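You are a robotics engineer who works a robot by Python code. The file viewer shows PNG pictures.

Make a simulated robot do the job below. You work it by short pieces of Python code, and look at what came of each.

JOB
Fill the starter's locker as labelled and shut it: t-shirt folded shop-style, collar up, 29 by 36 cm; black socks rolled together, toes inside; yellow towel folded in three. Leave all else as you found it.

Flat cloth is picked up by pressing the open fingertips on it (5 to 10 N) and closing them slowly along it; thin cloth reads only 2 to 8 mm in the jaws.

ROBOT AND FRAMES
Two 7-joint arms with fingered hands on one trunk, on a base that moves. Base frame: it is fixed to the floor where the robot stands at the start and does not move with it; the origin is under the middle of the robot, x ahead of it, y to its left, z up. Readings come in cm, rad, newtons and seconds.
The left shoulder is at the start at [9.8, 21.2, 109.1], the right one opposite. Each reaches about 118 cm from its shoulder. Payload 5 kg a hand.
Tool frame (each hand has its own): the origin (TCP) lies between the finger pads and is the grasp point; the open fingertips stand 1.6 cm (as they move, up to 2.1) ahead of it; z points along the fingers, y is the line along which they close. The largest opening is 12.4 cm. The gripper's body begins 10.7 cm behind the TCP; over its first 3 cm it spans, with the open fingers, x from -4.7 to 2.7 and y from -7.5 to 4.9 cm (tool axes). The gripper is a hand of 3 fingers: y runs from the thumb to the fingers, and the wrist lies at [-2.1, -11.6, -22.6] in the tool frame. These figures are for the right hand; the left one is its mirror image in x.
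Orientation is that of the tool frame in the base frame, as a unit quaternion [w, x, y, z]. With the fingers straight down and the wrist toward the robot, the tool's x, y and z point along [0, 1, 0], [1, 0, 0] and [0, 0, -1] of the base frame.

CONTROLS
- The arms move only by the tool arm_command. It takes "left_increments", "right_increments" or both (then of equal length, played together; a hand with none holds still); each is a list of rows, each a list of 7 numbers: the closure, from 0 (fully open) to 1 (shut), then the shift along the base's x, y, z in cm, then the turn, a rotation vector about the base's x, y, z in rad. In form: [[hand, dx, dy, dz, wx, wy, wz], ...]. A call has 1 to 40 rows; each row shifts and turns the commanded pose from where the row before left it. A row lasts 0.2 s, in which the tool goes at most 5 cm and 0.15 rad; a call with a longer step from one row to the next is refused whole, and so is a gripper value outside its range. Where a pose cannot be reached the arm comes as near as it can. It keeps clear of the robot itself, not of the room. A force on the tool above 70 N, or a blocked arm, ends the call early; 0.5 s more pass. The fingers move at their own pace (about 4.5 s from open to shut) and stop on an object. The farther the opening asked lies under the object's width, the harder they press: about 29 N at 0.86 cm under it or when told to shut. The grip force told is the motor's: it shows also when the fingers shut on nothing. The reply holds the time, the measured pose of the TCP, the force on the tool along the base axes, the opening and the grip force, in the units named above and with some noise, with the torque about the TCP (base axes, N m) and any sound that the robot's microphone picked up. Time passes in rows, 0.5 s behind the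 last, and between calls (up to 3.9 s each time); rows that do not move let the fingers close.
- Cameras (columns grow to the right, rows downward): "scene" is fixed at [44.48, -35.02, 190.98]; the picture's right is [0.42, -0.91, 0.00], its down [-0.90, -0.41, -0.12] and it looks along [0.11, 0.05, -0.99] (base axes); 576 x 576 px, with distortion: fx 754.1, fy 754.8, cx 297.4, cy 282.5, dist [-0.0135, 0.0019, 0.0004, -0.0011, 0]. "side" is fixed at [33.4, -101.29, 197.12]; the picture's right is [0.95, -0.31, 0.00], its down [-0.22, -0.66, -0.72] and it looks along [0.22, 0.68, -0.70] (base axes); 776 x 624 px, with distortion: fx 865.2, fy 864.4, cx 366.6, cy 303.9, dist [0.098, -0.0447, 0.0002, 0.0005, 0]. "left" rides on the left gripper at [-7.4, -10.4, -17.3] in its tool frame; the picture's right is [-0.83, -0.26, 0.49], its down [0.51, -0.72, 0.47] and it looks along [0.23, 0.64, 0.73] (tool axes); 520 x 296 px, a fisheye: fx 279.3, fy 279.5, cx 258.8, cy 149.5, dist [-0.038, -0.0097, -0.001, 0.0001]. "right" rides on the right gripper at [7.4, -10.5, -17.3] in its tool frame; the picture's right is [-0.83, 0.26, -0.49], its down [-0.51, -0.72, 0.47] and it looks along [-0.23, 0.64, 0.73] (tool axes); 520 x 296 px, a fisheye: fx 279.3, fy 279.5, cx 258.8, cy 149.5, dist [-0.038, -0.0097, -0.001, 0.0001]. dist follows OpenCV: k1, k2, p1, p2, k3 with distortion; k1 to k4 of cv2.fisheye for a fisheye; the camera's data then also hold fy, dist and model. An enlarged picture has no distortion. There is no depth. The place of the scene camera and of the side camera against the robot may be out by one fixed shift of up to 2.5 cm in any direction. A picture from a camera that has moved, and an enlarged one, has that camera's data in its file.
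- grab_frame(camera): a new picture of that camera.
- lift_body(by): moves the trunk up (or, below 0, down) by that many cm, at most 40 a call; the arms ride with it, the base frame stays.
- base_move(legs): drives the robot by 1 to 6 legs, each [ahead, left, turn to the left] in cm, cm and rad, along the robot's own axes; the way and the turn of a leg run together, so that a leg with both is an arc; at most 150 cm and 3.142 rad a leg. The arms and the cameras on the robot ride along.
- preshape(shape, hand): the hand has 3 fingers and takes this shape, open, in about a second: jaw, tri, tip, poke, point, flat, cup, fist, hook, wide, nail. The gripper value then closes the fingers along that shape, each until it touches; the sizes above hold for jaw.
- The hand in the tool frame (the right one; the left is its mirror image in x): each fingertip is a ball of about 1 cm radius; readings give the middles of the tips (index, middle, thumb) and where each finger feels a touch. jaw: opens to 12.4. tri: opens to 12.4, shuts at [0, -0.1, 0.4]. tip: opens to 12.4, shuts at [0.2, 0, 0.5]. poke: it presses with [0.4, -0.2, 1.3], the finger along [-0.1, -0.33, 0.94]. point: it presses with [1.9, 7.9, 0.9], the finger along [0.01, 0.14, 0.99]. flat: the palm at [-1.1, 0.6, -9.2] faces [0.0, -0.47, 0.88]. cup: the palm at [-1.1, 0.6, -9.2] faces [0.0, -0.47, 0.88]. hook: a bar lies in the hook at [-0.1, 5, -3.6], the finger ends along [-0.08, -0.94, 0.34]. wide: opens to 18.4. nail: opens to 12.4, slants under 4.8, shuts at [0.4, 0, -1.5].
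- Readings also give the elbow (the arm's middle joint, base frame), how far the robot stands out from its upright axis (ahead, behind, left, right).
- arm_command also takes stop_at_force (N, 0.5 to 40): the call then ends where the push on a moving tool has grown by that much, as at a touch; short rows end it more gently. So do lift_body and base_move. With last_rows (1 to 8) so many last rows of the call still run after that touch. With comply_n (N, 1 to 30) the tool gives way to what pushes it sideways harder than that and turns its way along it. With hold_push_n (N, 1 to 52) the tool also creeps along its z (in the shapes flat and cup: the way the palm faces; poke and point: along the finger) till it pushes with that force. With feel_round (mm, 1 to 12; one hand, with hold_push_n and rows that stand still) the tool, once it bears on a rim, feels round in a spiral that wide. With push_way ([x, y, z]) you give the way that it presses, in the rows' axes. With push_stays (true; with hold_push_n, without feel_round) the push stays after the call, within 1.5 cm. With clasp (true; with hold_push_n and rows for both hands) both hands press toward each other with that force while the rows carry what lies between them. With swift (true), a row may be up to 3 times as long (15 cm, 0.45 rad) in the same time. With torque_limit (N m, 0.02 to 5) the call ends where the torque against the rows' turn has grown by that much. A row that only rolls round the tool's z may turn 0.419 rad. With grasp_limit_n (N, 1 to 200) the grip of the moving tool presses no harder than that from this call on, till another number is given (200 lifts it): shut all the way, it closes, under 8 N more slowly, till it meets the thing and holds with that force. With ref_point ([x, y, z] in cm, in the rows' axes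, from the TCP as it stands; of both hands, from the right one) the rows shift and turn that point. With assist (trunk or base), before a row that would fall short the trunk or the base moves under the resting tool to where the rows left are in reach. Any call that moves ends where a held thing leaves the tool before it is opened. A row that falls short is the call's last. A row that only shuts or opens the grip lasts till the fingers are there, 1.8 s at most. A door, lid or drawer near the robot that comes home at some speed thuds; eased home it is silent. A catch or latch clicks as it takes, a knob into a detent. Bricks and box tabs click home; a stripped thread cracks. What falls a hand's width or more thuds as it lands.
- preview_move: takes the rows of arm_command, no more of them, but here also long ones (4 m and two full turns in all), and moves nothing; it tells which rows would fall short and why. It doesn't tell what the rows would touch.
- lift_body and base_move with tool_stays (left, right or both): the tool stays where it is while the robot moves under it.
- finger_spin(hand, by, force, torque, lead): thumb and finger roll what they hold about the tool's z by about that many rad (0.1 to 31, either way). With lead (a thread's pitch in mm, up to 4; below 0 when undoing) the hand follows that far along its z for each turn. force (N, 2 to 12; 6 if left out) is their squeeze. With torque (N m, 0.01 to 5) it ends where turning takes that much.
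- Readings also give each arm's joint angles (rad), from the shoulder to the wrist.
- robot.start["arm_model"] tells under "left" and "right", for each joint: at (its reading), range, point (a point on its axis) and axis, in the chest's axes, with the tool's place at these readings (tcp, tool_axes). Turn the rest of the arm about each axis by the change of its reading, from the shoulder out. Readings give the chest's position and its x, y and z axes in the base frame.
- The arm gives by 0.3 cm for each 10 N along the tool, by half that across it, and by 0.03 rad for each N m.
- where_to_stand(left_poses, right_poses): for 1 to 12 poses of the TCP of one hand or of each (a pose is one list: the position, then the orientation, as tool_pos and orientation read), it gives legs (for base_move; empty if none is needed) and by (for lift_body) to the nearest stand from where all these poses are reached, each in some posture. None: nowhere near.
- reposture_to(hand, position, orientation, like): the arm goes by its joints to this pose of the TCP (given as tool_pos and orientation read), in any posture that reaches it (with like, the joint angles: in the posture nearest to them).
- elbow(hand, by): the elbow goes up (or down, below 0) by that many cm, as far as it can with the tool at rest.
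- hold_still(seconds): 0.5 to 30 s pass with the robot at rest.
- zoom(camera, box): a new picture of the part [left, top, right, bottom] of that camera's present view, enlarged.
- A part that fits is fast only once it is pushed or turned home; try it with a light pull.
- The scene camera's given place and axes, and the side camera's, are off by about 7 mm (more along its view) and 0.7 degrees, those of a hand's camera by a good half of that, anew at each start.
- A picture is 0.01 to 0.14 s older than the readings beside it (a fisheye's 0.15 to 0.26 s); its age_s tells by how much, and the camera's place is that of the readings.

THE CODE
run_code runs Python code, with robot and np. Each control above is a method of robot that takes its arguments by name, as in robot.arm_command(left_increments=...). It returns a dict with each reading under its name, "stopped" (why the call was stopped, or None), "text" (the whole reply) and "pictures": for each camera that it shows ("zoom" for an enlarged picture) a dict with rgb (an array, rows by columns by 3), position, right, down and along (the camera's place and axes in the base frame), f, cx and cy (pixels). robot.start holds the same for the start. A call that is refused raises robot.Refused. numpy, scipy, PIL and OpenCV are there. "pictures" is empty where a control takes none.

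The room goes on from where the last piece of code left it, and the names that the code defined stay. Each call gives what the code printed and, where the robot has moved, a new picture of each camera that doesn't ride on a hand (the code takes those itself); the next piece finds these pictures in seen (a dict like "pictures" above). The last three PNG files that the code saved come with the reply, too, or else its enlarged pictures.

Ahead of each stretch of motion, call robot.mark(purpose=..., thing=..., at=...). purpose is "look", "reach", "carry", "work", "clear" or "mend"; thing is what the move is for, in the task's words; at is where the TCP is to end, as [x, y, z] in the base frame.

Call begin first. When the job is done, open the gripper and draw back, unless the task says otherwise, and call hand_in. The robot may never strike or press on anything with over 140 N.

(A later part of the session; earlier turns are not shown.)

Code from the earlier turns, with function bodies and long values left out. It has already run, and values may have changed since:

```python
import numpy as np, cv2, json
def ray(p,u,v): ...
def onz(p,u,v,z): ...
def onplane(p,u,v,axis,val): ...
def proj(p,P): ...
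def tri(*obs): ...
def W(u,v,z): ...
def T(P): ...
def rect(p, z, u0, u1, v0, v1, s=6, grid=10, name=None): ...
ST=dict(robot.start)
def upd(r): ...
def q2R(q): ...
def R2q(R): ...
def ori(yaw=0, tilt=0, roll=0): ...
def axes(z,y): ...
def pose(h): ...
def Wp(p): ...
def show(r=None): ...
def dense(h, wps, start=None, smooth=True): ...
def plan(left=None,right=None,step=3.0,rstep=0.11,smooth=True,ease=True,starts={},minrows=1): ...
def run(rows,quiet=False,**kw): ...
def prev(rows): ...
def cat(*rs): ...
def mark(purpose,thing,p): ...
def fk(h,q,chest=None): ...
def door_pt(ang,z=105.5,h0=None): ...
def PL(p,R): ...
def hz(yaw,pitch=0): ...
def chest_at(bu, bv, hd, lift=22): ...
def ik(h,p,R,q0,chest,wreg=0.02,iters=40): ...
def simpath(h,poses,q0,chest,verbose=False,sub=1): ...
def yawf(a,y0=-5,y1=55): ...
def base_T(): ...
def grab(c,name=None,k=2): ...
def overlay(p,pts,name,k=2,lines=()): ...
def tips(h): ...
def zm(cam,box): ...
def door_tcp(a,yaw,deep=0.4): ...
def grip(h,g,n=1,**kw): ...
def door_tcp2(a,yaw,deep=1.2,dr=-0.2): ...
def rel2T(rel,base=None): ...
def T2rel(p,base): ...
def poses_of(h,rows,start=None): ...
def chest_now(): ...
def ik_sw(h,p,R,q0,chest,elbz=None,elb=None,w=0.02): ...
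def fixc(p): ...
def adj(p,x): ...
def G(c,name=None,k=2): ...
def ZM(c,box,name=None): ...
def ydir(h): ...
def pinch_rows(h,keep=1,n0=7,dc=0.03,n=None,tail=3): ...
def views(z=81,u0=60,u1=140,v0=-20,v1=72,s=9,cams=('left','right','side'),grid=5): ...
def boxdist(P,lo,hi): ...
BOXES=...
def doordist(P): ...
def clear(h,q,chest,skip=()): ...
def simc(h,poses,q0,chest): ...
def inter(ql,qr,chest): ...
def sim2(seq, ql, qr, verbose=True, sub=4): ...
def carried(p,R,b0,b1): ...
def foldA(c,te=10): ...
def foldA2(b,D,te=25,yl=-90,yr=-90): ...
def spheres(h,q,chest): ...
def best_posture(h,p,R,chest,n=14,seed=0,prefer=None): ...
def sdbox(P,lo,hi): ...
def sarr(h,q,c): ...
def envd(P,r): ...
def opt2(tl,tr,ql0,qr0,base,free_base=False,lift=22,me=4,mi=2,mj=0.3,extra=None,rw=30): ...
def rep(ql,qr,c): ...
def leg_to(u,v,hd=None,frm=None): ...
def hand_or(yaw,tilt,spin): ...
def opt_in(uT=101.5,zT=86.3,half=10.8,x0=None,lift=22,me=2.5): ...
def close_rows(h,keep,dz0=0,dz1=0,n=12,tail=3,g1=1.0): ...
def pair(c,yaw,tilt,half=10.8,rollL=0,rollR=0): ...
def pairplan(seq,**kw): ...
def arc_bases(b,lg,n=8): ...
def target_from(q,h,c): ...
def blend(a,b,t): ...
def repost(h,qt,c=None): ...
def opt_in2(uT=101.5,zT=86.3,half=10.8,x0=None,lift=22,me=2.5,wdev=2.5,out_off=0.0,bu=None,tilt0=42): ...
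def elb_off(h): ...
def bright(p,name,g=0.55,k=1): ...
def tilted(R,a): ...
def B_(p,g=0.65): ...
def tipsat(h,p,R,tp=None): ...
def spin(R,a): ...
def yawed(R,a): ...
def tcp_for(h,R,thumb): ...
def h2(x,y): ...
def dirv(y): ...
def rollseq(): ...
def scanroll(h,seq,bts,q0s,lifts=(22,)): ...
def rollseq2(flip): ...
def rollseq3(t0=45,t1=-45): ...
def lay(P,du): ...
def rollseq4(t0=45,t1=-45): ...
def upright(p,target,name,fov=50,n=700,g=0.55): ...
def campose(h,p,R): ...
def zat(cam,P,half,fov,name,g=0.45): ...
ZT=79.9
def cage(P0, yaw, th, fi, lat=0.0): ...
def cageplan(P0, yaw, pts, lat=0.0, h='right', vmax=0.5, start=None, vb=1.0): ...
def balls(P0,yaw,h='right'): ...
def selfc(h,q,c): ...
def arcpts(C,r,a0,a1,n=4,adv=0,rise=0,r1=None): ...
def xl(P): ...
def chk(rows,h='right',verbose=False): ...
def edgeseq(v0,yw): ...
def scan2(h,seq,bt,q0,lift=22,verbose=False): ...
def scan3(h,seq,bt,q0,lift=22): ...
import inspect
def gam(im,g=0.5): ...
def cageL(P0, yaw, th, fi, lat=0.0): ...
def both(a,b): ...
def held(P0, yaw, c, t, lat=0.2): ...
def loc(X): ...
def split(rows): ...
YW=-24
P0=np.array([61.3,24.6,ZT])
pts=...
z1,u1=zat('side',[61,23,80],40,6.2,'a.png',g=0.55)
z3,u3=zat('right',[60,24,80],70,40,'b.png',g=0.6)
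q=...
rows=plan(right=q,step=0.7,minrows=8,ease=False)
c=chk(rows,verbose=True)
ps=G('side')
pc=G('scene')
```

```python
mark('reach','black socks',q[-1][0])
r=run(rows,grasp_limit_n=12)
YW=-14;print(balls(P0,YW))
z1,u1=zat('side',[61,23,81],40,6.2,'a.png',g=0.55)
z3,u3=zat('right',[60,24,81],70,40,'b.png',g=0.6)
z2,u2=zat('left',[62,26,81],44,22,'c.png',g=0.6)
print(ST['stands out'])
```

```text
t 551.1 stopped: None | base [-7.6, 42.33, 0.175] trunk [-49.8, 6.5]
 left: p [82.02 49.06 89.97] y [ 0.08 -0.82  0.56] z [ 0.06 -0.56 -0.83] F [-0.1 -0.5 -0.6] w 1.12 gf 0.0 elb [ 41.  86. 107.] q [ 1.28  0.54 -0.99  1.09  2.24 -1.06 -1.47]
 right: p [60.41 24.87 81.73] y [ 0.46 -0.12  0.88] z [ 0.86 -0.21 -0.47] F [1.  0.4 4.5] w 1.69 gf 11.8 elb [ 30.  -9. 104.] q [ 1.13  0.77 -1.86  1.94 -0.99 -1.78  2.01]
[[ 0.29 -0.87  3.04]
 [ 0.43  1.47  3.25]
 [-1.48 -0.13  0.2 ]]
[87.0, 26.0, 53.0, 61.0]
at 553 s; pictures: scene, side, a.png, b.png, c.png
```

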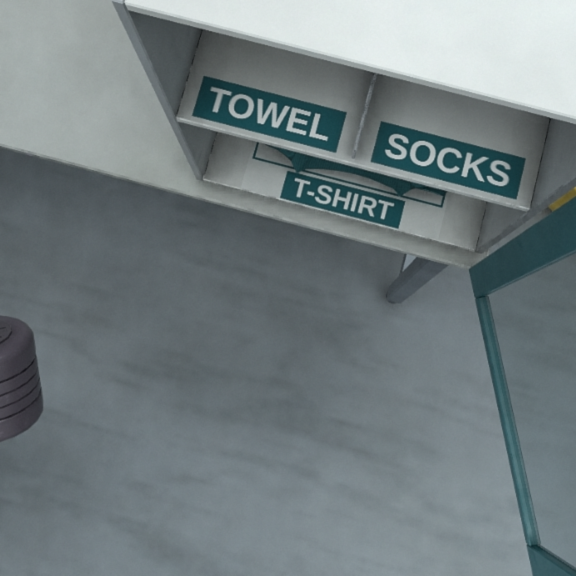

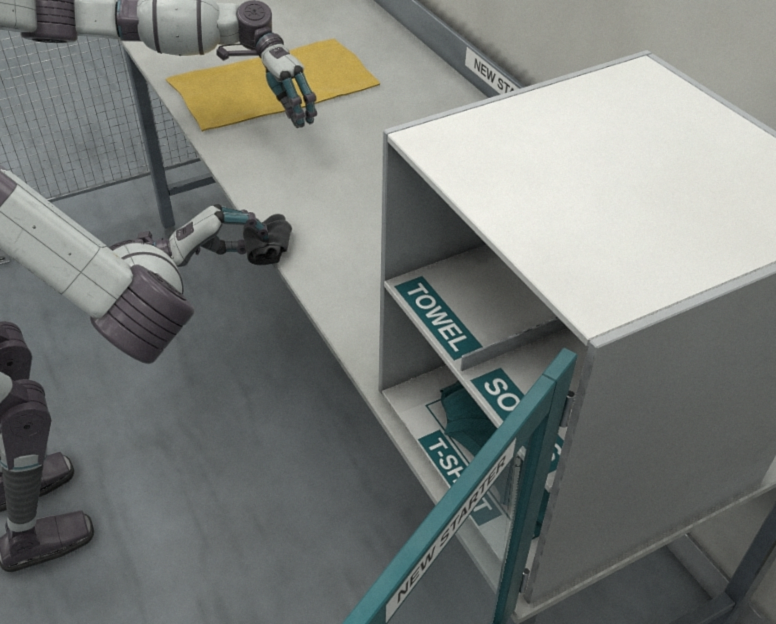

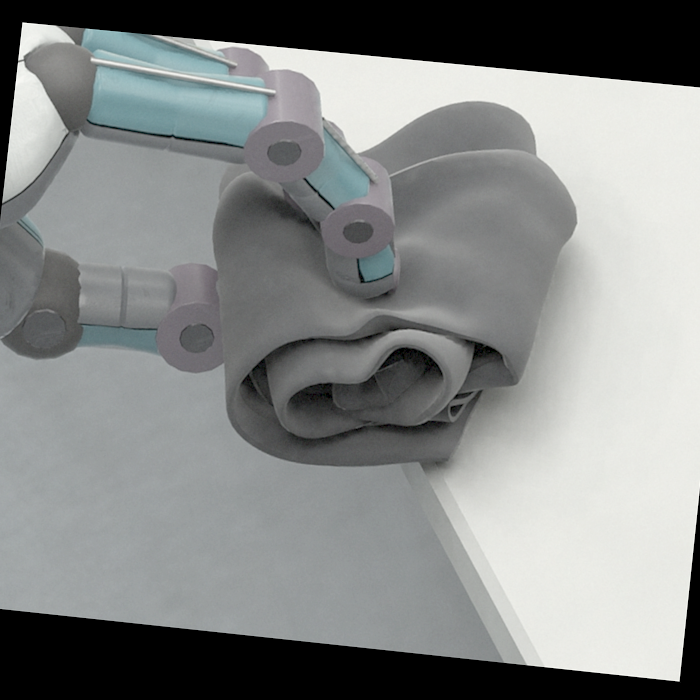

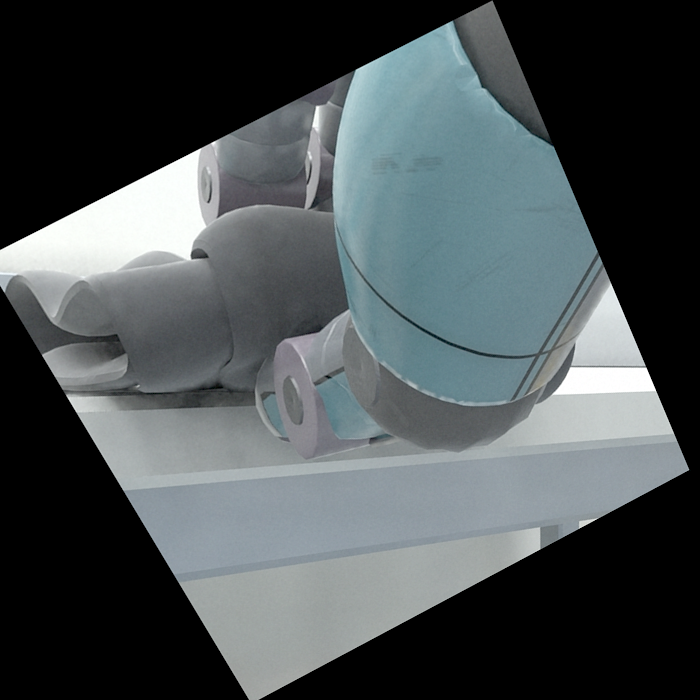

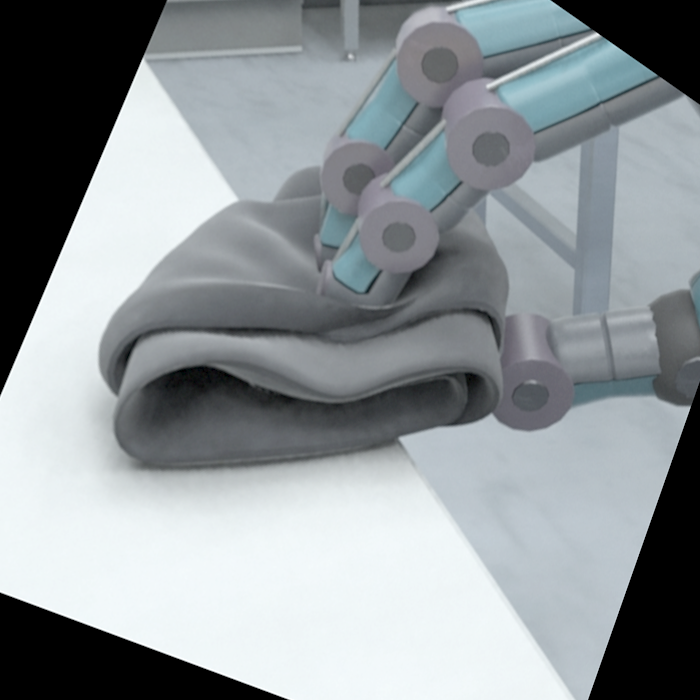

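```python
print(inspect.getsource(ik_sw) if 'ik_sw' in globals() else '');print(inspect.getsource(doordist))
b0=(*base_T()[0],float(base_T()[1]));print(b0)
pR=np.array([58,19,115]);RR=ori(2,52);pL=np.array([62,52,117]);RL=ori(-35,32)
rows=plan(right=[([61.5,24.3,86],ori(-12,60),1),([60,21.5,100],ori(-4,56),1),(pR,RR,1)],left=[([80,49.5,93],ori(-80,34),0.9),([71,51,105],ori(-58,33),0.9),(pL,RL,0.9)],step=3.0)
c=chk(rows,verbose=True);print(robot.preview_move(**rows)['text'][:100])
ql=np.array(ST['left_joint angles']);qr=np.array(ST['right_joint angles']);cc=chest_now()
for a,b in zip(poses_of('left',rows),poses_of('right',rows)): _,ql,qr=sim2([(cc,a,b)],ql,qr,verbose=False)
for b1 in((-20,-14,0),(-16,-14,0),(-24,-18,0)):
    print('stance',b1)
    for t in np.linspace(0,1,9):
        bb=np.array(b0)+(np.array(b1)-np.array(b0))*t;ch=chest_at(*bb);x=(clear('left',ql,ch),clear('right',qr,ch))
        if x[0] or x[1]: print(' ',bb.round(0),x)
    p1,R1=carried(pR,RR,b0,b1)
    seq=[(np.array([56,-51,114.5]),ori(4,52)),(np.array([68,-53,113.5]),ori(5,50)),(np.array([77,-53.2,112.5]),ori(5,48)),(np.array([77,-53.2,110]),ori(5,48))]
    print(p1.round(0),scan2('right',seq,b1,qr,verbose=True)[0])
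```

```text
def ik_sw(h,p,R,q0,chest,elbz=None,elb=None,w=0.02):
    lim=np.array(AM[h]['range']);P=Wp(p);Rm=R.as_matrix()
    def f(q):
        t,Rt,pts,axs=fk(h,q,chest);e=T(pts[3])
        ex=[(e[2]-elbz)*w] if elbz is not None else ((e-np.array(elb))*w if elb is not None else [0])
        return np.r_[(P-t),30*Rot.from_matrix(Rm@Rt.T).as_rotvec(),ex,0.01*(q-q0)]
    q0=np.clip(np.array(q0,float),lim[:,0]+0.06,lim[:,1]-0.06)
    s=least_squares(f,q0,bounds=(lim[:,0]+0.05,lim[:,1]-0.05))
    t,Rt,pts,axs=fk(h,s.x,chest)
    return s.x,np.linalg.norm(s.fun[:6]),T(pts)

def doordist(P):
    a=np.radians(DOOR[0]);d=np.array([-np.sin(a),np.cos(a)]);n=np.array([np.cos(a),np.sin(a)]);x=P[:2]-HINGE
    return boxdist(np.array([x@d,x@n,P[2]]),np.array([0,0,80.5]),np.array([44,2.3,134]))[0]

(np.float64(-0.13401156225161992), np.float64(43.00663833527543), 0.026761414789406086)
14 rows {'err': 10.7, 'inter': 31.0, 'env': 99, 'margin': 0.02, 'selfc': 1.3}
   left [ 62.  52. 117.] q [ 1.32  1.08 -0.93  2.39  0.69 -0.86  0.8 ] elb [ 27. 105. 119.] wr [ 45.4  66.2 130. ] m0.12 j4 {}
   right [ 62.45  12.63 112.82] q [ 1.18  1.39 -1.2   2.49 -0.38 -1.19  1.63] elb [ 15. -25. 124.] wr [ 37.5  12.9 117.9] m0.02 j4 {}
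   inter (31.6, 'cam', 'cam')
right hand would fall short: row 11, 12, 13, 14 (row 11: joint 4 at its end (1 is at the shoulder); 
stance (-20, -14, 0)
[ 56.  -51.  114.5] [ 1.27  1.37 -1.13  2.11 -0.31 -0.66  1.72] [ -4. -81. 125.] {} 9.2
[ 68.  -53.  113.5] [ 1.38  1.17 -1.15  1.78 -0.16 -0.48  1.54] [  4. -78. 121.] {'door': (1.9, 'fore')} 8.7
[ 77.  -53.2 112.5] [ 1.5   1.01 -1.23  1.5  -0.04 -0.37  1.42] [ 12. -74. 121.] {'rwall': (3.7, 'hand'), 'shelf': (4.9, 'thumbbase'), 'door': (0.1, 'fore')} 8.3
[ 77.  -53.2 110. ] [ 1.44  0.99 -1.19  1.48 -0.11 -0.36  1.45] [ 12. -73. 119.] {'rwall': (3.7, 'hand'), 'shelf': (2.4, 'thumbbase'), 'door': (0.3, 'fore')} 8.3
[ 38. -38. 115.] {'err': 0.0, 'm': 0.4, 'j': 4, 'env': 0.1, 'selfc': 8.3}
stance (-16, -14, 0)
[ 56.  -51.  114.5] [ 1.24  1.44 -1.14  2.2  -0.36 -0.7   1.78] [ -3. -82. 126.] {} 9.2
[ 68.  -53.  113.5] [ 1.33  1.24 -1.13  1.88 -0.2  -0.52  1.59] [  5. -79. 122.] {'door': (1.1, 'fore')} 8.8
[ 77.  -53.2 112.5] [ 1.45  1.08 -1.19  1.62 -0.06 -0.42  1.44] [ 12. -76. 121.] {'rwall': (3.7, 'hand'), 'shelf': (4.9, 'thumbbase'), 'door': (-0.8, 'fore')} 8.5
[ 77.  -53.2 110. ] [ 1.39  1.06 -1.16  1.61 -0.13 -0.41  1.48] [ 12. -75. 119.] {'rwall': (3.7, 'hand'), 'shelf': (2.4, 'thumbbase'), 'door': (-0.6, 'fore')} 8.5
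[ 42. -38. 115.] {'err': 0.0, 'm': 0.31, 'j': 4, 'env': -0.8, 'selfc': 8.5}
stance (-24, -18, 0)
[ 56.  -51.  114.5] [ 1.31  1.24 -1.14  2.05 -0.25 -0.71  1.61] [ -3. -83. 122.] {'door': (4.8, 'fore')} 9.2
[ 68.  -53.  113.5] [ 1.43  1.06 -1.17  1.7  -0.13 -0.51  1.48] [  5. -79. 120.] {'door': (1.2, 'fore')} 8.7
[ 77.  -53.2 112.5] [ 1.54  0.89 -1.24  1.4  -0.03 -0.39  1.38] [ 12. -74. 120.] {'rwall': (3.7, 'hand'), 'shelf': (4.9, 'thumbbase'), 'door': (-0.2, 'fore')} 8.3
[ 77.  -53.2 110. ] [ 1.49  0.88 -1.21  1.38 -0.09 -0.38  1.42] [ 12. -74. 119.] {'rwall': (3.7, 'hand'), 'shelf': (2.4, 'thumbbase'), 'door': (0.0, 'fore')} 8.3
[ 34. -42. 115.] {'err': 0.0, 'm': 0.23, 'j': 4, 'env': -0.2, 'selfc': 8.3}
at 553 s; pictures: scene, side
```

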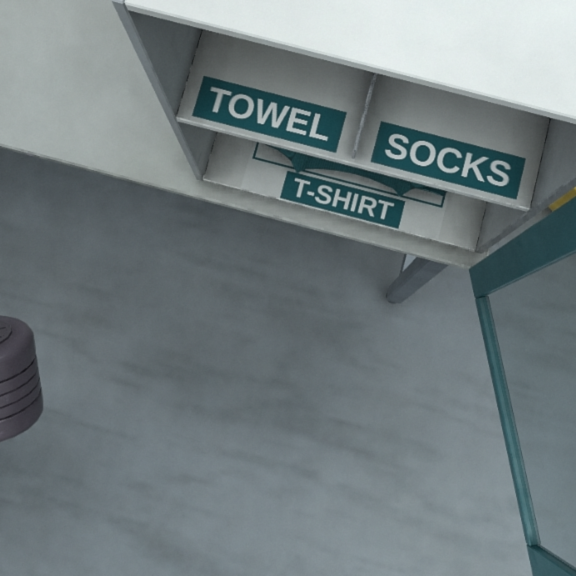

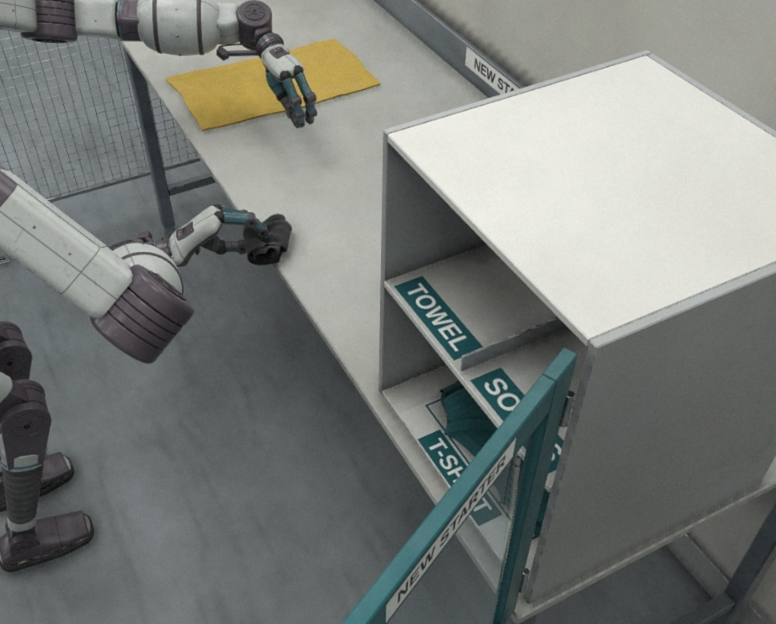

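```python
pR=np.array([63,19,97]);RR=ori(-8,56)
rows=plan(right=[([61.5,24.3,86],ori(-13,60),1),(pR,RR,1)],step=2.0)
c=chk(rows,verbose=True);print(robot.preview_move(**rows)['text'][:100])
ql=np.array(ST['left_joint angles']);qr=np.array(ST['right_joint angles']);cc=chest_now()
for b in poses_of('right',rows): _,ql,qr=sim2([(cc,pose('left'),b)],ql,qr,verbose=False)
for b1 in((-22,0,0),(-22,-5,0),(-26,-2,0)):
    print('stance',b1)
    for t in np.linspace(0,1,9):
        bb=np.array(b0)+(np.array(b1)-np.array(b0))*t;ch=chest_at(*bb);x=(clear('left',ql,ch),clear('right',qr,ch))
        if x[0] or x[1]: print(' ',bb.round(0),x)
    p1,R1=carried(pR,RR,b0,b1)
    seq=[(np.array([52,-44,112]),ori(-6,53)),(np.array([64,-51.5,115]),ori(-3,51)),(np.array([76,-53,113]),ori(0,49)),(np.array([76,-53,110]),ori(0,48))]
    print(p1.round(0),scan2('right',seq,b1,qr,verbose=True)[0])
```

```text
10 rows {'err': 0, 'inter': 34.1, 'env': 99, 'margin': 0.24, 'selfc': 1.0}
   left [82.02 49.06 89.97] q [ 1.24  0.52 -0.9   1.09  2.15 -1.09 -1.44] elb [ 40.  85. 106.] wr [ 81.8  71.4 102.2] m0.71 j5 {}
   right [63. 19. 97.] q [ 0.92  1.08 -1.29  2.28 -0.84 -1.35  1.76] elb [ 20. -19. 110.] wr [ 37.8  20.4 100. ] m0.24 j4 {}
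   inter (37.2, 'hand', 'hand')
every row is in reach
right fingertips at the last pose, as now bent (base frame): [[60.0, 30.6, 98.
stance (-22, 0, 0)
[ 52 -44 112] [ 1.16  1.43 -1.11  2.12 -0.42 -0.81  1.84] [ -9. -68. 126.] {} 9.4
[ 64.  -51.5 115. ] [ 1.32  1.3  -1.09  1.73 -0.22 -0.46  1.65] [ -3. -66. 124.] {} 8.6
[ 76 -53 113] [ 1.5   1.06 -1.19  1.31 -0.07 -0.22  1.46] [  8. -61. 122.] {'door': (4.2, 'hand')} 7.9
[ 76 -53 110] [ 1.44  1.04 -1.16  1.29 -0.11 -0.21  1.47] [  8. -61. 120.] {'shelf': (2.4, 'thumbbase'), 'door': (4.1, 'hand')} 7.8
[ 41. -24.  97.] {'err': 0.0, 'm': 0.24, 'j': 4, 'env': 4.1, 'selfc': 7.8}
stance (-22, -5, 0)
[ 52 -44 112] [ 1.18  1.36 -1.12  2.17 -0.38 -0.91  1.75] [ -6. -72. 123.] {} 9.6
[ 64.  -51.5 115. ] [ 1.33  1.26 -1.1   1.8  -0.19 -0.56  1.59] [ -1. -71. 123.] {} 8.9
[ 76 -53 113] [ 1.48  1.03 -1.17  1.39 -0.06 -0.32  1.43] [  8. -66. 121.] {'door': (4.2, 'hand')} 8.2
[ 76 -53 110] [ 1.43  1.02 -1.15  1.37 -0.11 -0.31  1.45] [  8. -65. 119.] {'shelf': (2.4, 'thumbbase'), 'door': (4.1, 'hand')} 8.1
[ 41. -29.  97.] {'err': 0.0, 'm': 0.25, 'j': 4, 'env': 4.1, 'selfc': 8.1}
stance (-26, -2, 0)
[ 52 -44 112] [ 1.21  1.33 -1.11  2.05 -0.37 -0.81  1.75] [ -9. -69. 123.] {} 9.4
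[ 64.  -51.5 115. ] [ 1.39  1.2  -1.12  1.65 -0.17 -0.46  1.58] [ -3. -67. 122.] {} 8.6
[ 76 -53 113] [ 1.55  0.97 -1.23  1.2  -0.05 -0.21  1.43] [  7. -61. 122.] {'door': (4.2, 'hand')} 7.8
[ 76 -53 110] [ 1.5   0.95 -1.2   1.18 -0.09 -0.19  1.44] [  8. -60. 120.] {'shelf': (2.4, 'thumbbase'), 'door': (4.1, 'hand')} 7.8
[ 37. -26.  97.] {'err': 0.0, 'm': 0.27, 'j': 4, 'env': 4.1, 'selfc': 7.8}
at 553 s; pictures: scene, side
```

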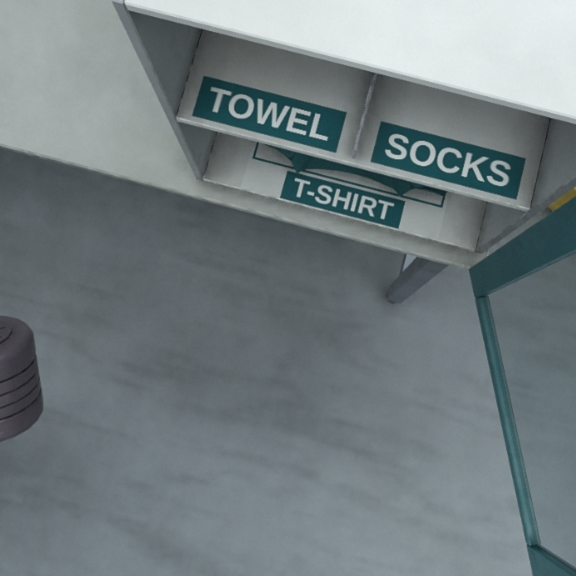

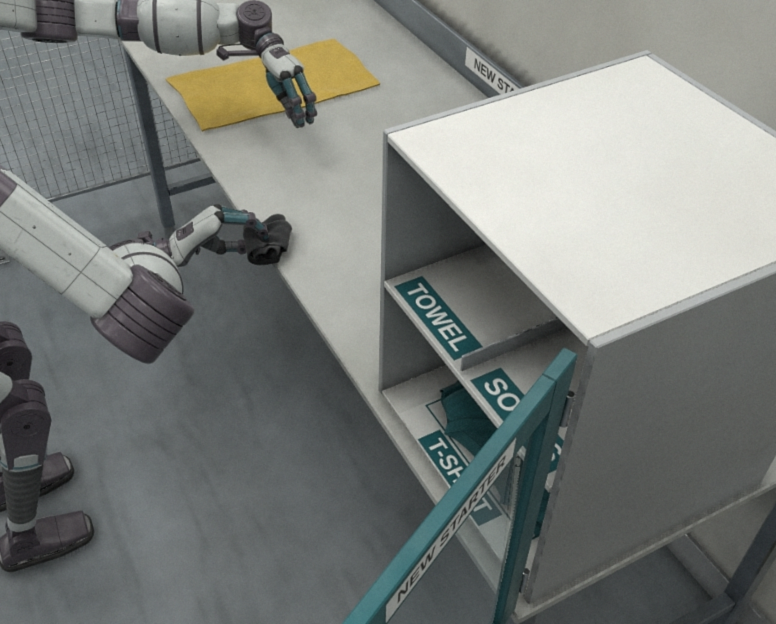

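```python
pR=np.array([65,19,96]);RR=ori(-8,57)
rows=plan(right=[([62,24.2,86],ori(-13,60),1),(pR,RR,1)],step=2.0)
mark('carry','black socks',pR)
r=run(rows,grasp_limit_n=14)
z1,u1=zat('side',pR,44,6.4,'a.png',g=0.55)
z3,u3=zat('right',pR,80,45,'b.png',g=0.6)
z2,u2=zat('left',pR,44,22,'c.png',g=0.6)
```

```text
t 555.5 stopped: None | base [-7.6, 42.33, 0.175] trunk [-49.8, 6.5]
 left: p [82.04 49.06 90.01] y [ 0.08 -0.82  0.56] z [ 0.06 -0.56 -0.83] F [ 0.1 -0.6 -0.3] w 1.12 gf 0.1 elb [ 40.  86. 107.] q [ 1.28  0.54 -0.99  1.09  2.24 -1.06 -1.47]
 right: p [64.96 19.   96.03] y [ 0.54 -0.08  0.84] z [ 0.83 -0.11 -0.54] F [0.4 0.7 1.8] w 1.45 gf 13.7 elb [ 27. -18. 116.] q [ 1.35  1.06 -1.79  2.21 -0.8  -1.49  1.94]
at 556 s; pictures: scene, side, a.png, b.png, c.png
```

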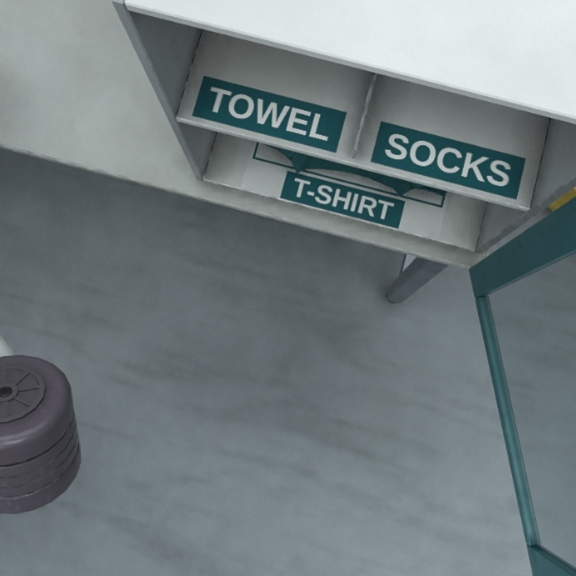

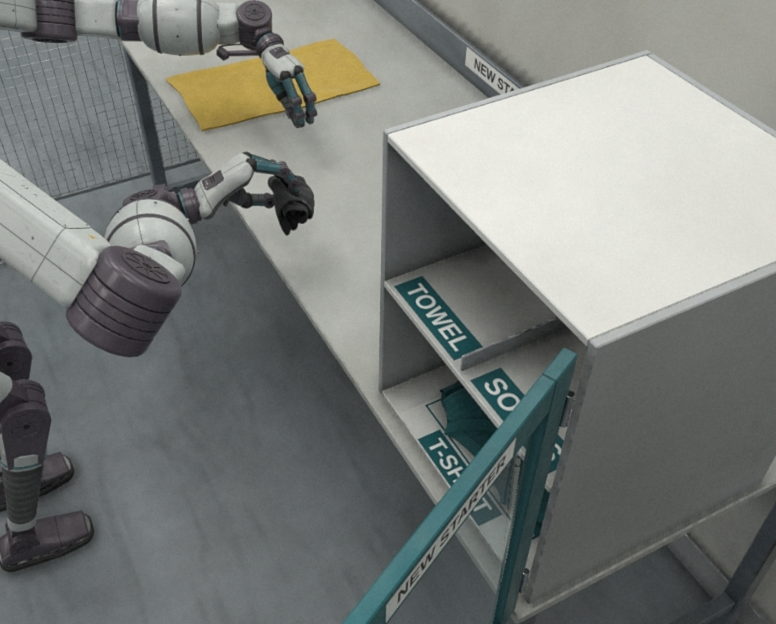

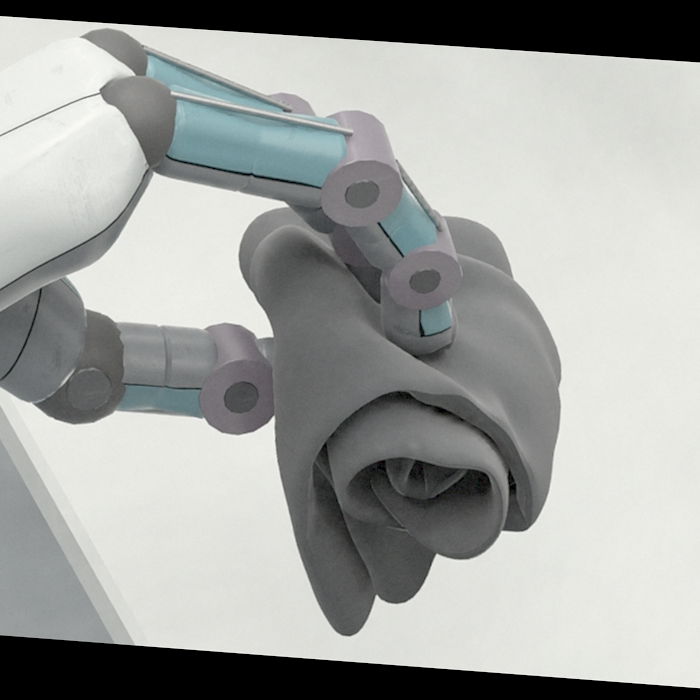

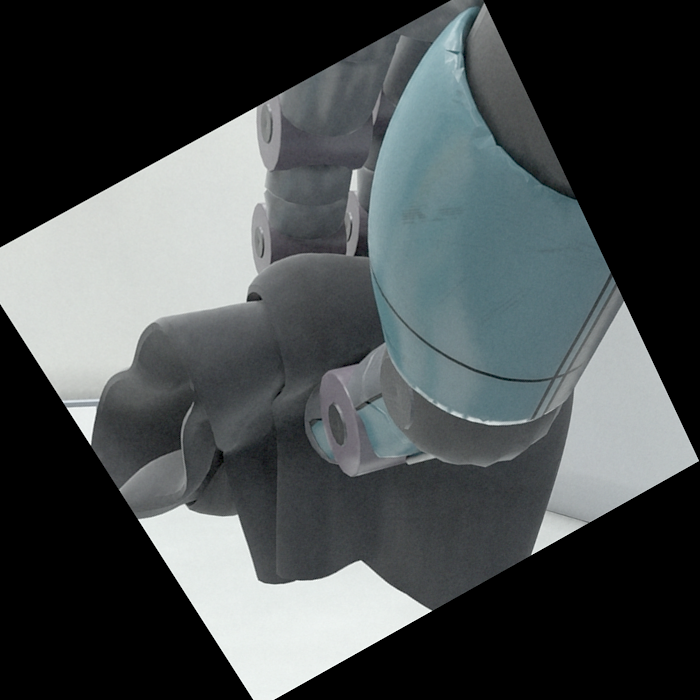

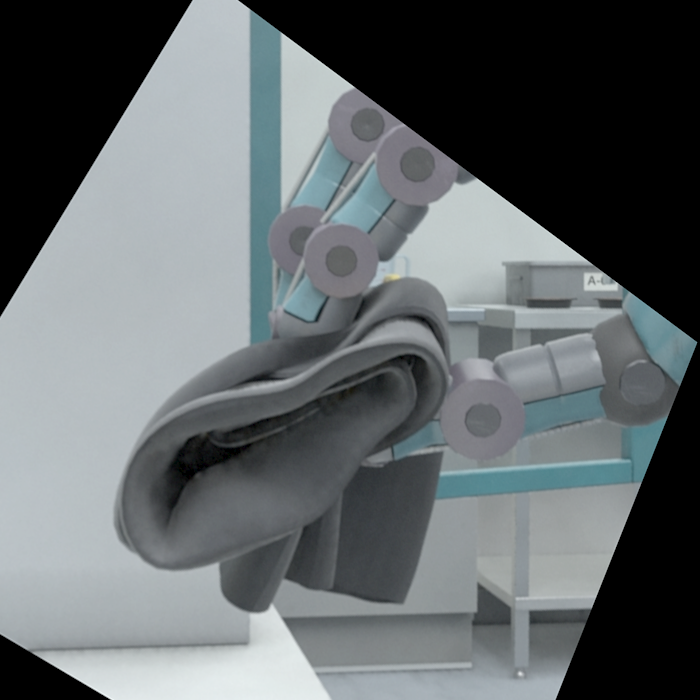

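```python
b0=(*base_T()[0],float(base_T()[1]));b1=(-21,-5,0)
ql=np.array(ST['left_joint angles']);qr=np.array(ST['right_joint angles'])
for t in np.linspace(0,1,13):
    bb=np.array(b0)+(np.array(b1)-np.array(b0))*t;ch=chest_at(*bb);x=(clear('left',ql,ch),clear('right',qr,ch))
    assert not(x[0] or x[1]),(bb,x)
p1,R1=carried(*pose('right'),b0,b1);print(p1,carried(*pose('left'),b0,b1)[0])
mark('carry','black socks',p1)
r=upd(robot.base_move(legs=[leg_to(*b1)]));show(r);print(base_T())
seq=[(np.array([53,-44,113]),ori(-7,55),1),(np.array([62,-51,117]),ori(-5,53),1),(np.array([72,-53,116.5]),ori(-3,52),1),(np.array([82,-53,115.3]),ori(-2,52),1)]
rows=plan(right=seq,step=3.0);c=chk(rows,verbose=True);print(robot.preview_move(**rows)['text'][:100])
```

```text
[ 44.08 -29.04  96.03] [61.17  1.02 90.01]
t 575.1 stopped: None | base [-20.06, -8.76, 0.173] trunk [-49.8, 6.5]
 left: p [60.88  0.92 89.95] y [ 0.08 -0.82  0.56] z [ 0.06 -0.56 -0.83] F [-0.2 -0.3 -0.6] w 1.12 gf 0.0 elb [ 19.  38. 107.] q [ 1.28  0.54 -0.99  1.09  2.24 -1.06 -1.47]
 right: p [ 43.77 -29.14  95.95] y [ 0.54 -0.08  0.84] z [ 0.83 -0.12 -0.54] F [0.7 0.9 2.2] w 1.45 gf 14.0 elb [  6. -66. 116.] q [ 1.35  1.06 -1.79  2.21 -0.8  -1.49  1.94]
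(array([-21.28,  -5.14]), np.float64(-0.08783014423675867))
21 rows {'err': 0, 'inter': 36.6, 'env': 3.1, 'margin': 0.23, 'selfc': 1.0}
   left [60.88  0.92 89.95] q [ 1.24  0.52 -0.9   1.09  2.15 -1.1  -1.44] elb [ 19.  37. 106.] wr [ 60.8  23.2 102.1] m0.71 j5 {}
   right [ 82.  -53.  115.3] q [ 1.74  0.95 -1.52  1.23 -0.38 -0.33  1.91] elb [ 14. -63. 126.] wr [ 57.  -54.3 120.1] m1.04 j3 {'door': (3.1, 'wrist')}
   inter (42.1, 'upper', 'upper')
every row is in reach
right fingertips at the last pose, as now bent (base frame): [[91.1, -36.9, 11
at 575 s; pictures: scene, side
```

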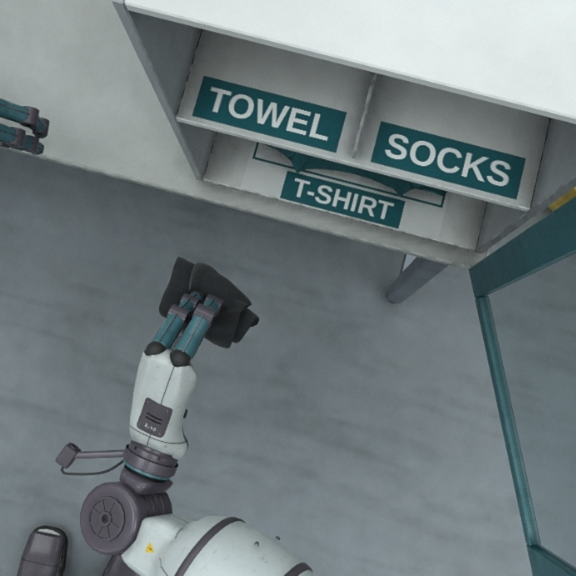

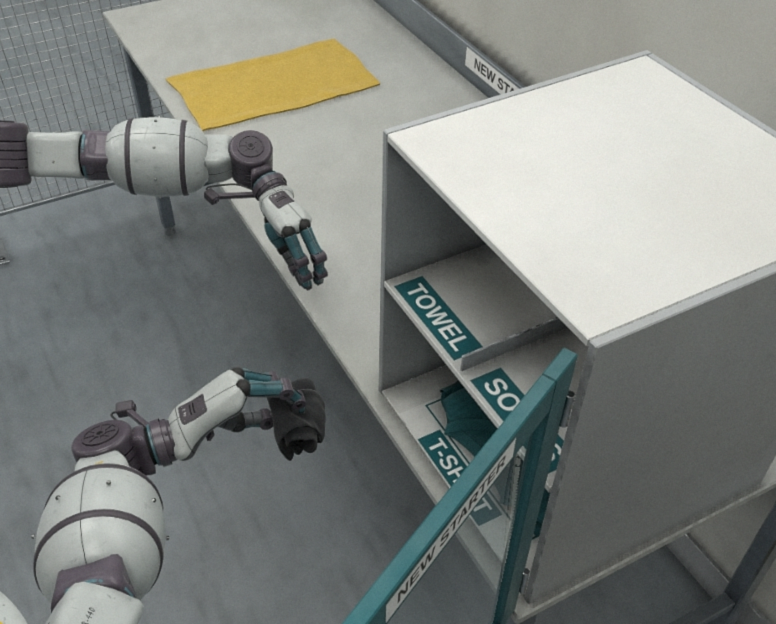

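```python
seq=[(np.array([50.5,-45,113.5]),ori(-8,55),1),(np.array([59.5,-51.5,117.3]),ori(-7,53),1),(np.array([72,-52.6,116.6]),ori(-7,52),1),(np.array([82,-52.6,115.4]),ori(-7,52),1)]
rows=plan(right=seq,step=3.0);c=chk(rows,verbose=True);pv=robot.preview_move(**rows)['text']
assert 'every row' in pv and c['env']>3 and c['selfc']>0
mark('carry','black socks',seq[-1][0])
r=run(rows)
p,R=pose('right')
z3,u3=zat('right',p+[0,0,-3],100,55,'b.png',g=0.6)
z1,u1=zat('side',p,60,9,'a.png',g=0.55)
```

```text
22 rows {'err': 0, 'inter': 36.7, 'env': 4.7, 'margin': 0.2, 'selfc': 1.0}
   left [60.88  0.92 89.95] q [ 1.24  0.52 -0.9   1.09  2.15 -1.1  -1.44] elb [ 19.  37. 106.] wr [ 60.8  23.2 102.1] m0.71 j5 {}
   right [ 82.  -52.6 115.4] q [ 1.76  0.93 -1.55  1.27 -0.29 -0.47  1.83] elb [ 15. -63. 126.] wr [ 57.  -51.7 120.2] m1.01 j3 {}
   inter (42.0, 'upper', 'upper')
t 580.7 stopped: None | base [-20.06, -8.77, 0.171] trunk [-49.8, 6.5]
 left: p [60.84  0.88 89.98] y [ 0.08 -0.82  0.56] z [ 0.06 -0.56 -0.83] F [-0.1 -0.5 -0.6] w 1.12 gf 0.1 elb [ 19.  38. 107.] q [ 1.28  0.54 -0.99  1.09  2.24 -1.06 -1.47]
 right: p [ 81.93 -52.58 115.51] y [ 0.61 -0.07  0.79] z [ 0.79 -0.1  -0.61] F [0.3 0.9 2.1] w 1.43 gf 13.9 elb [ 14. -63. 126.] q [ 1.76  0.94 -1.55  1.27 -0.29 -0.47  1.84]
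at 582 s; pictures: scene, side, b.png, a.png
```

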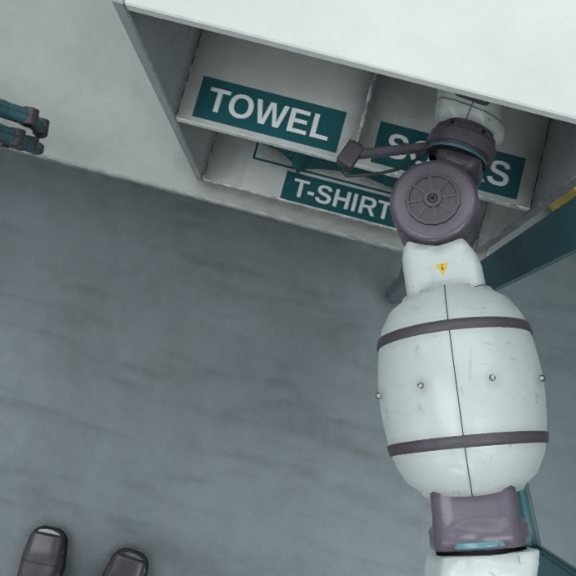

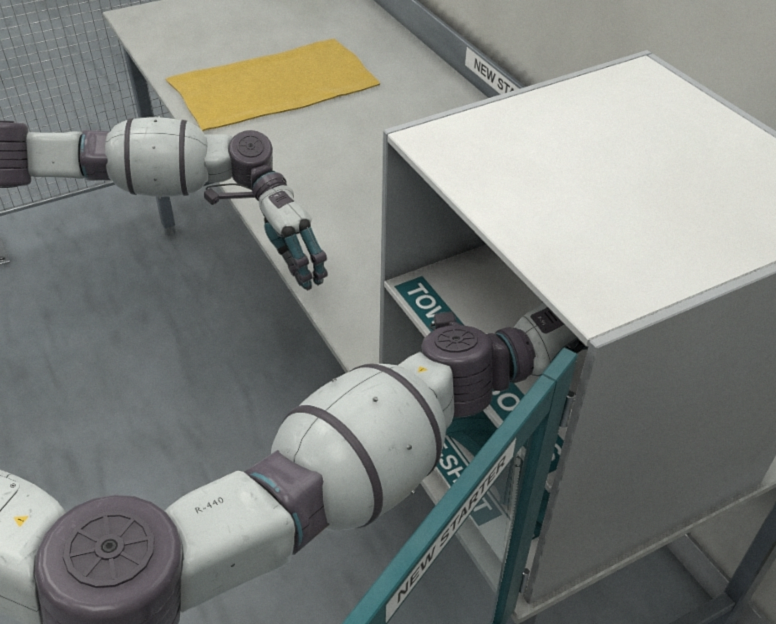

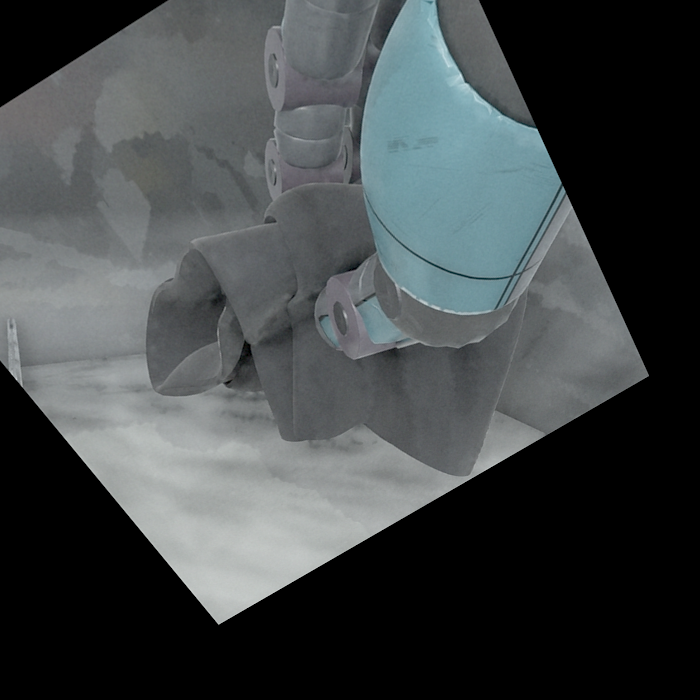

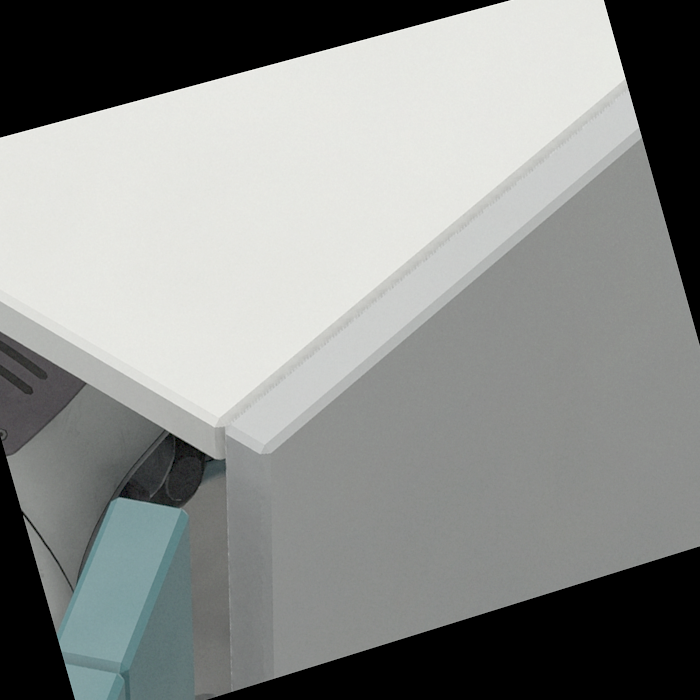

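```python
seq=[(np.array([82.6,-52.6,113.9]),ori(-7,52),1),(np.array([80.6,-52.6,112.7]),ori(-6,51),1),(np.array([77.8,-52.6,111.6]),ori(-4,49),1),(np.array([76,-52.6,110.8]),ori(-2,48),1)]
rows=plan(right=seq,step=0.9);c=chk(rows,verbose=True)
mark('carry','black socks',seq[-1][0])
r=run(rows,stop_at_force=6)
p,R=pose('right');print(tips('right'))
z3,u3=zat('right',p+[0,0,-1],100,55,'b.png',g=0.6)
z1,u1=zat('scene',p,70,11,'a.png',g=0.55)
```

```text
12 rows {'err': 0, 'inter': 41.9, 'env': 3.2, 'margin': 0.7, 'selfc': 1.0}
   left [60.84  0.88 89.98] q [ 1.24  0.52 -0.9   1.09  2.15 -1.09 -1.44] elb [ 19.  37. 106.] wr [ 60.7  23.2 102.2] m0.71 j5 {}
   right [ 76.  -52.6 110.8] q [ 1.72  1.06 -1.58  1.42 -0.29 -0.41  1.85] elb [ 10. -66. 126.] wr [ 51.4 -53.9 117.3] m0.99 j3 {'shelf': (3.2, 'thumbbase')}
   inter (42.7, 'upper', 'upper')
t 586.4 stopped: None | base [-20.06, -8.77, 0.171] trunk [-49.8, 6.5]
 left: p [60.84  0.87 89.97] y [ 0.08 -0.82  0.56] z [ 0.06 -0.56 -0.83] F [-0.3 -0.4 -0.6] w 1.12 gf 0.3 elb [ 19.  38. 107.] q [ 1.28  0.54 -0.99  1.09  2.24 -1.06 -1.47]
 right: p [ 76.08 -52.57 110.78] y [ 0.67 -0.03  0.74] z [ 0.74 -0.02 -0.67] F [0.2 0.9 1.8] w 1.3 gf 13.8 elb [ 10. -66. 126.] q [ 1.71  1.05 -1.57  1.42 -0.28 -0.41  1.83]
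[[ 77.39 -51.78 111.48]
 [ 77.48 -54.12 111.59]
 [ 75.12 -52.49 109.2 ]]
at 587 s; pictures: scene, side, b.png, a.png
```

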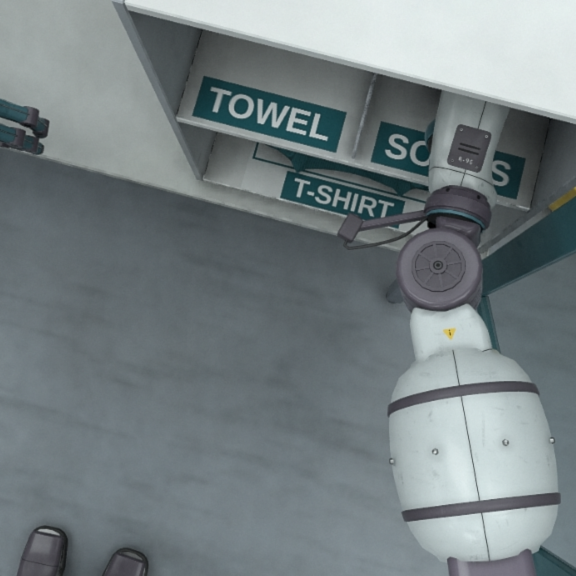

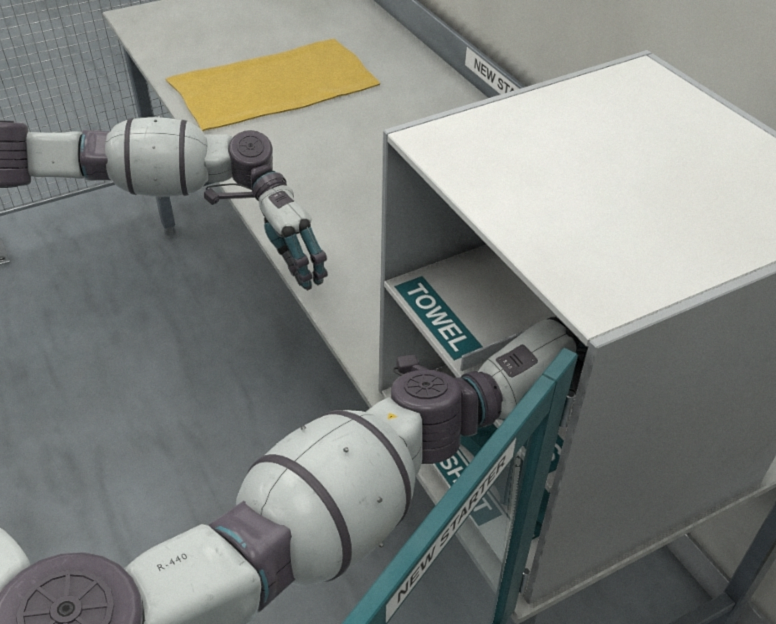

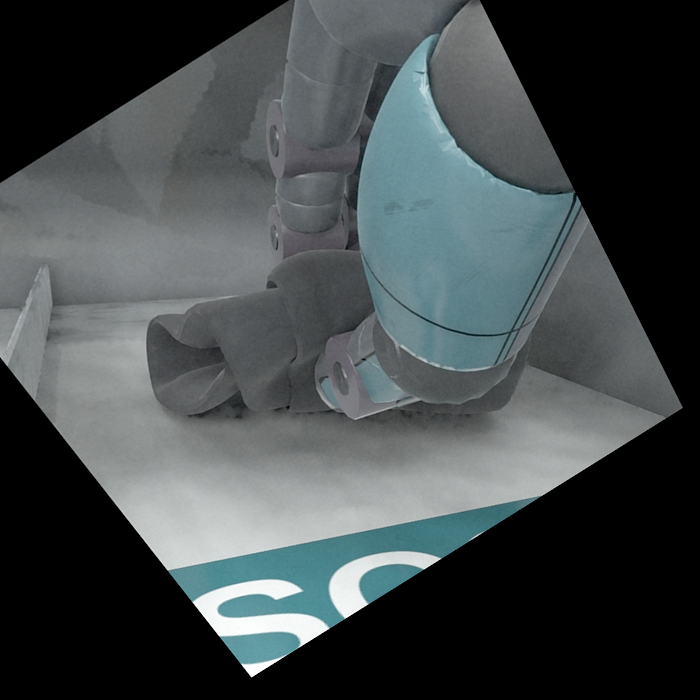

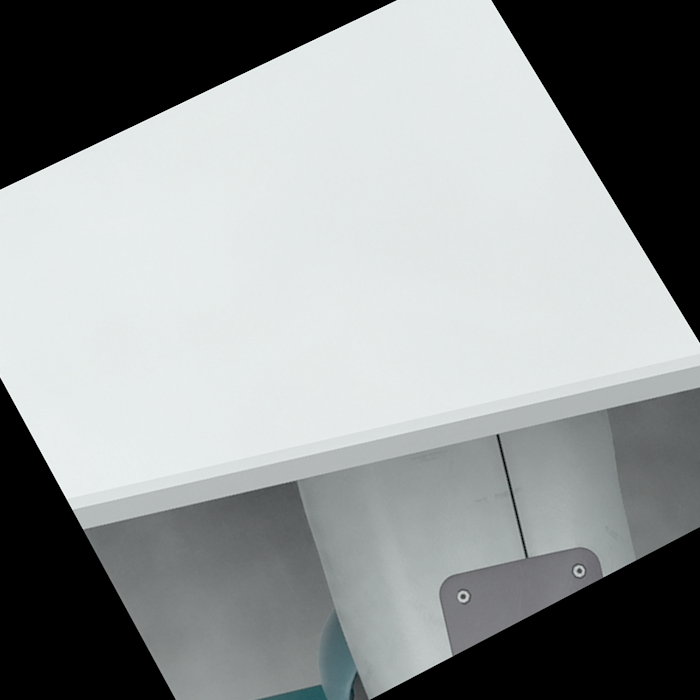

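```python
PS=np.array([76.0,-52.55,ZT]);zs_=107.6-ZT
def S(th,fi): return ((th[0],th[1]+zs_),(fi[0],fi[1]+zs_))
print(balls(PS,-2)-[0,0,zs_])
pts=[S((-0.7,1.85),(1.1,3.8)),S((-1.7,1.35),(1.4,3.8)),S((-4.0,1.35),(1.5,4.1)),S((-4.8,1.8),(1.4,5.8)),S((-5.2,2.6),(0.8,7.9))]
rows=split(cageplan(PS,-2,pts,lat=0.2,vb=0.8));c=chk(rows,verbose=True);assert c['selfc']>0 and c['err']<0.3 and c['env']>1.5
mark('clear','black socks',poses_of('right',rows)[-1][0])
r=run(rows)
p,R=pose('right');print(tips('right'))
z3,u3=zat('right',[78,-53,110],100,55,'b.png',g=0.6)
```

```text
[[ 1.36 -0.82  3.88]
 [ 1.53  1.52  3.99]
 [-0.88 -0.03  1.6 ]]
14 rows {'err': 0, 'inter': 42.6, 'env': 3.8, 'margin': 0.63, 'selfc': 1.0}
   left [60.84  0.87 89.97] q [ 1.24  0.52 -0.9   1.09  2.15 -1.09 -1.44] elb [ 19.  37. 106.] wr [ 60.7  23.2 102.2] m0.71 j5 {}
   right [ 73.52 -52.46 113.16] q [ 1.81  1.1  -1.61  1.5   0.16 -0.43  1.45] elb [  8. -67. 128.] wr [ 49.9 -53.8 122.4] m0.96 j3 {}
   inter (43.0, 'upper', 'upper')
t 589.9 stopped: None | base [-20.06, -8.77, 0.171] trunk [-49.8, 6.5]
 left: p [60.84  0.87 89.99] y [ 0.08 -0.82  0.56] z [ 0.06 -0.56 -0.83] F [-0.3 -0.4 -0.8] w 1.12 gf 0.0 elb [ 19.  38. 107.] q [ 1.28  0.54 -0.99  1.09  2.24 -1.06 -1.47]
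 right: p [ 73.49 -52.52 113.16] y [ 0.75 -0.03  0.66] z [ 0.66 -0.03 -0.75] F [0.2 0.4 1.9] w 5.94 gf 0.2 elb [  8. -67. 130.] q [ 1.92  1.1  -1.75  1.5   0.1  -0.43  1.57]
[[ 76.84 -51.73 115.45]
 [ 76.76 -54.27 115.39]
 [ 70.6  -52.56 110.2 ]]
at 590 s; pictures: scene, side, b.png
```

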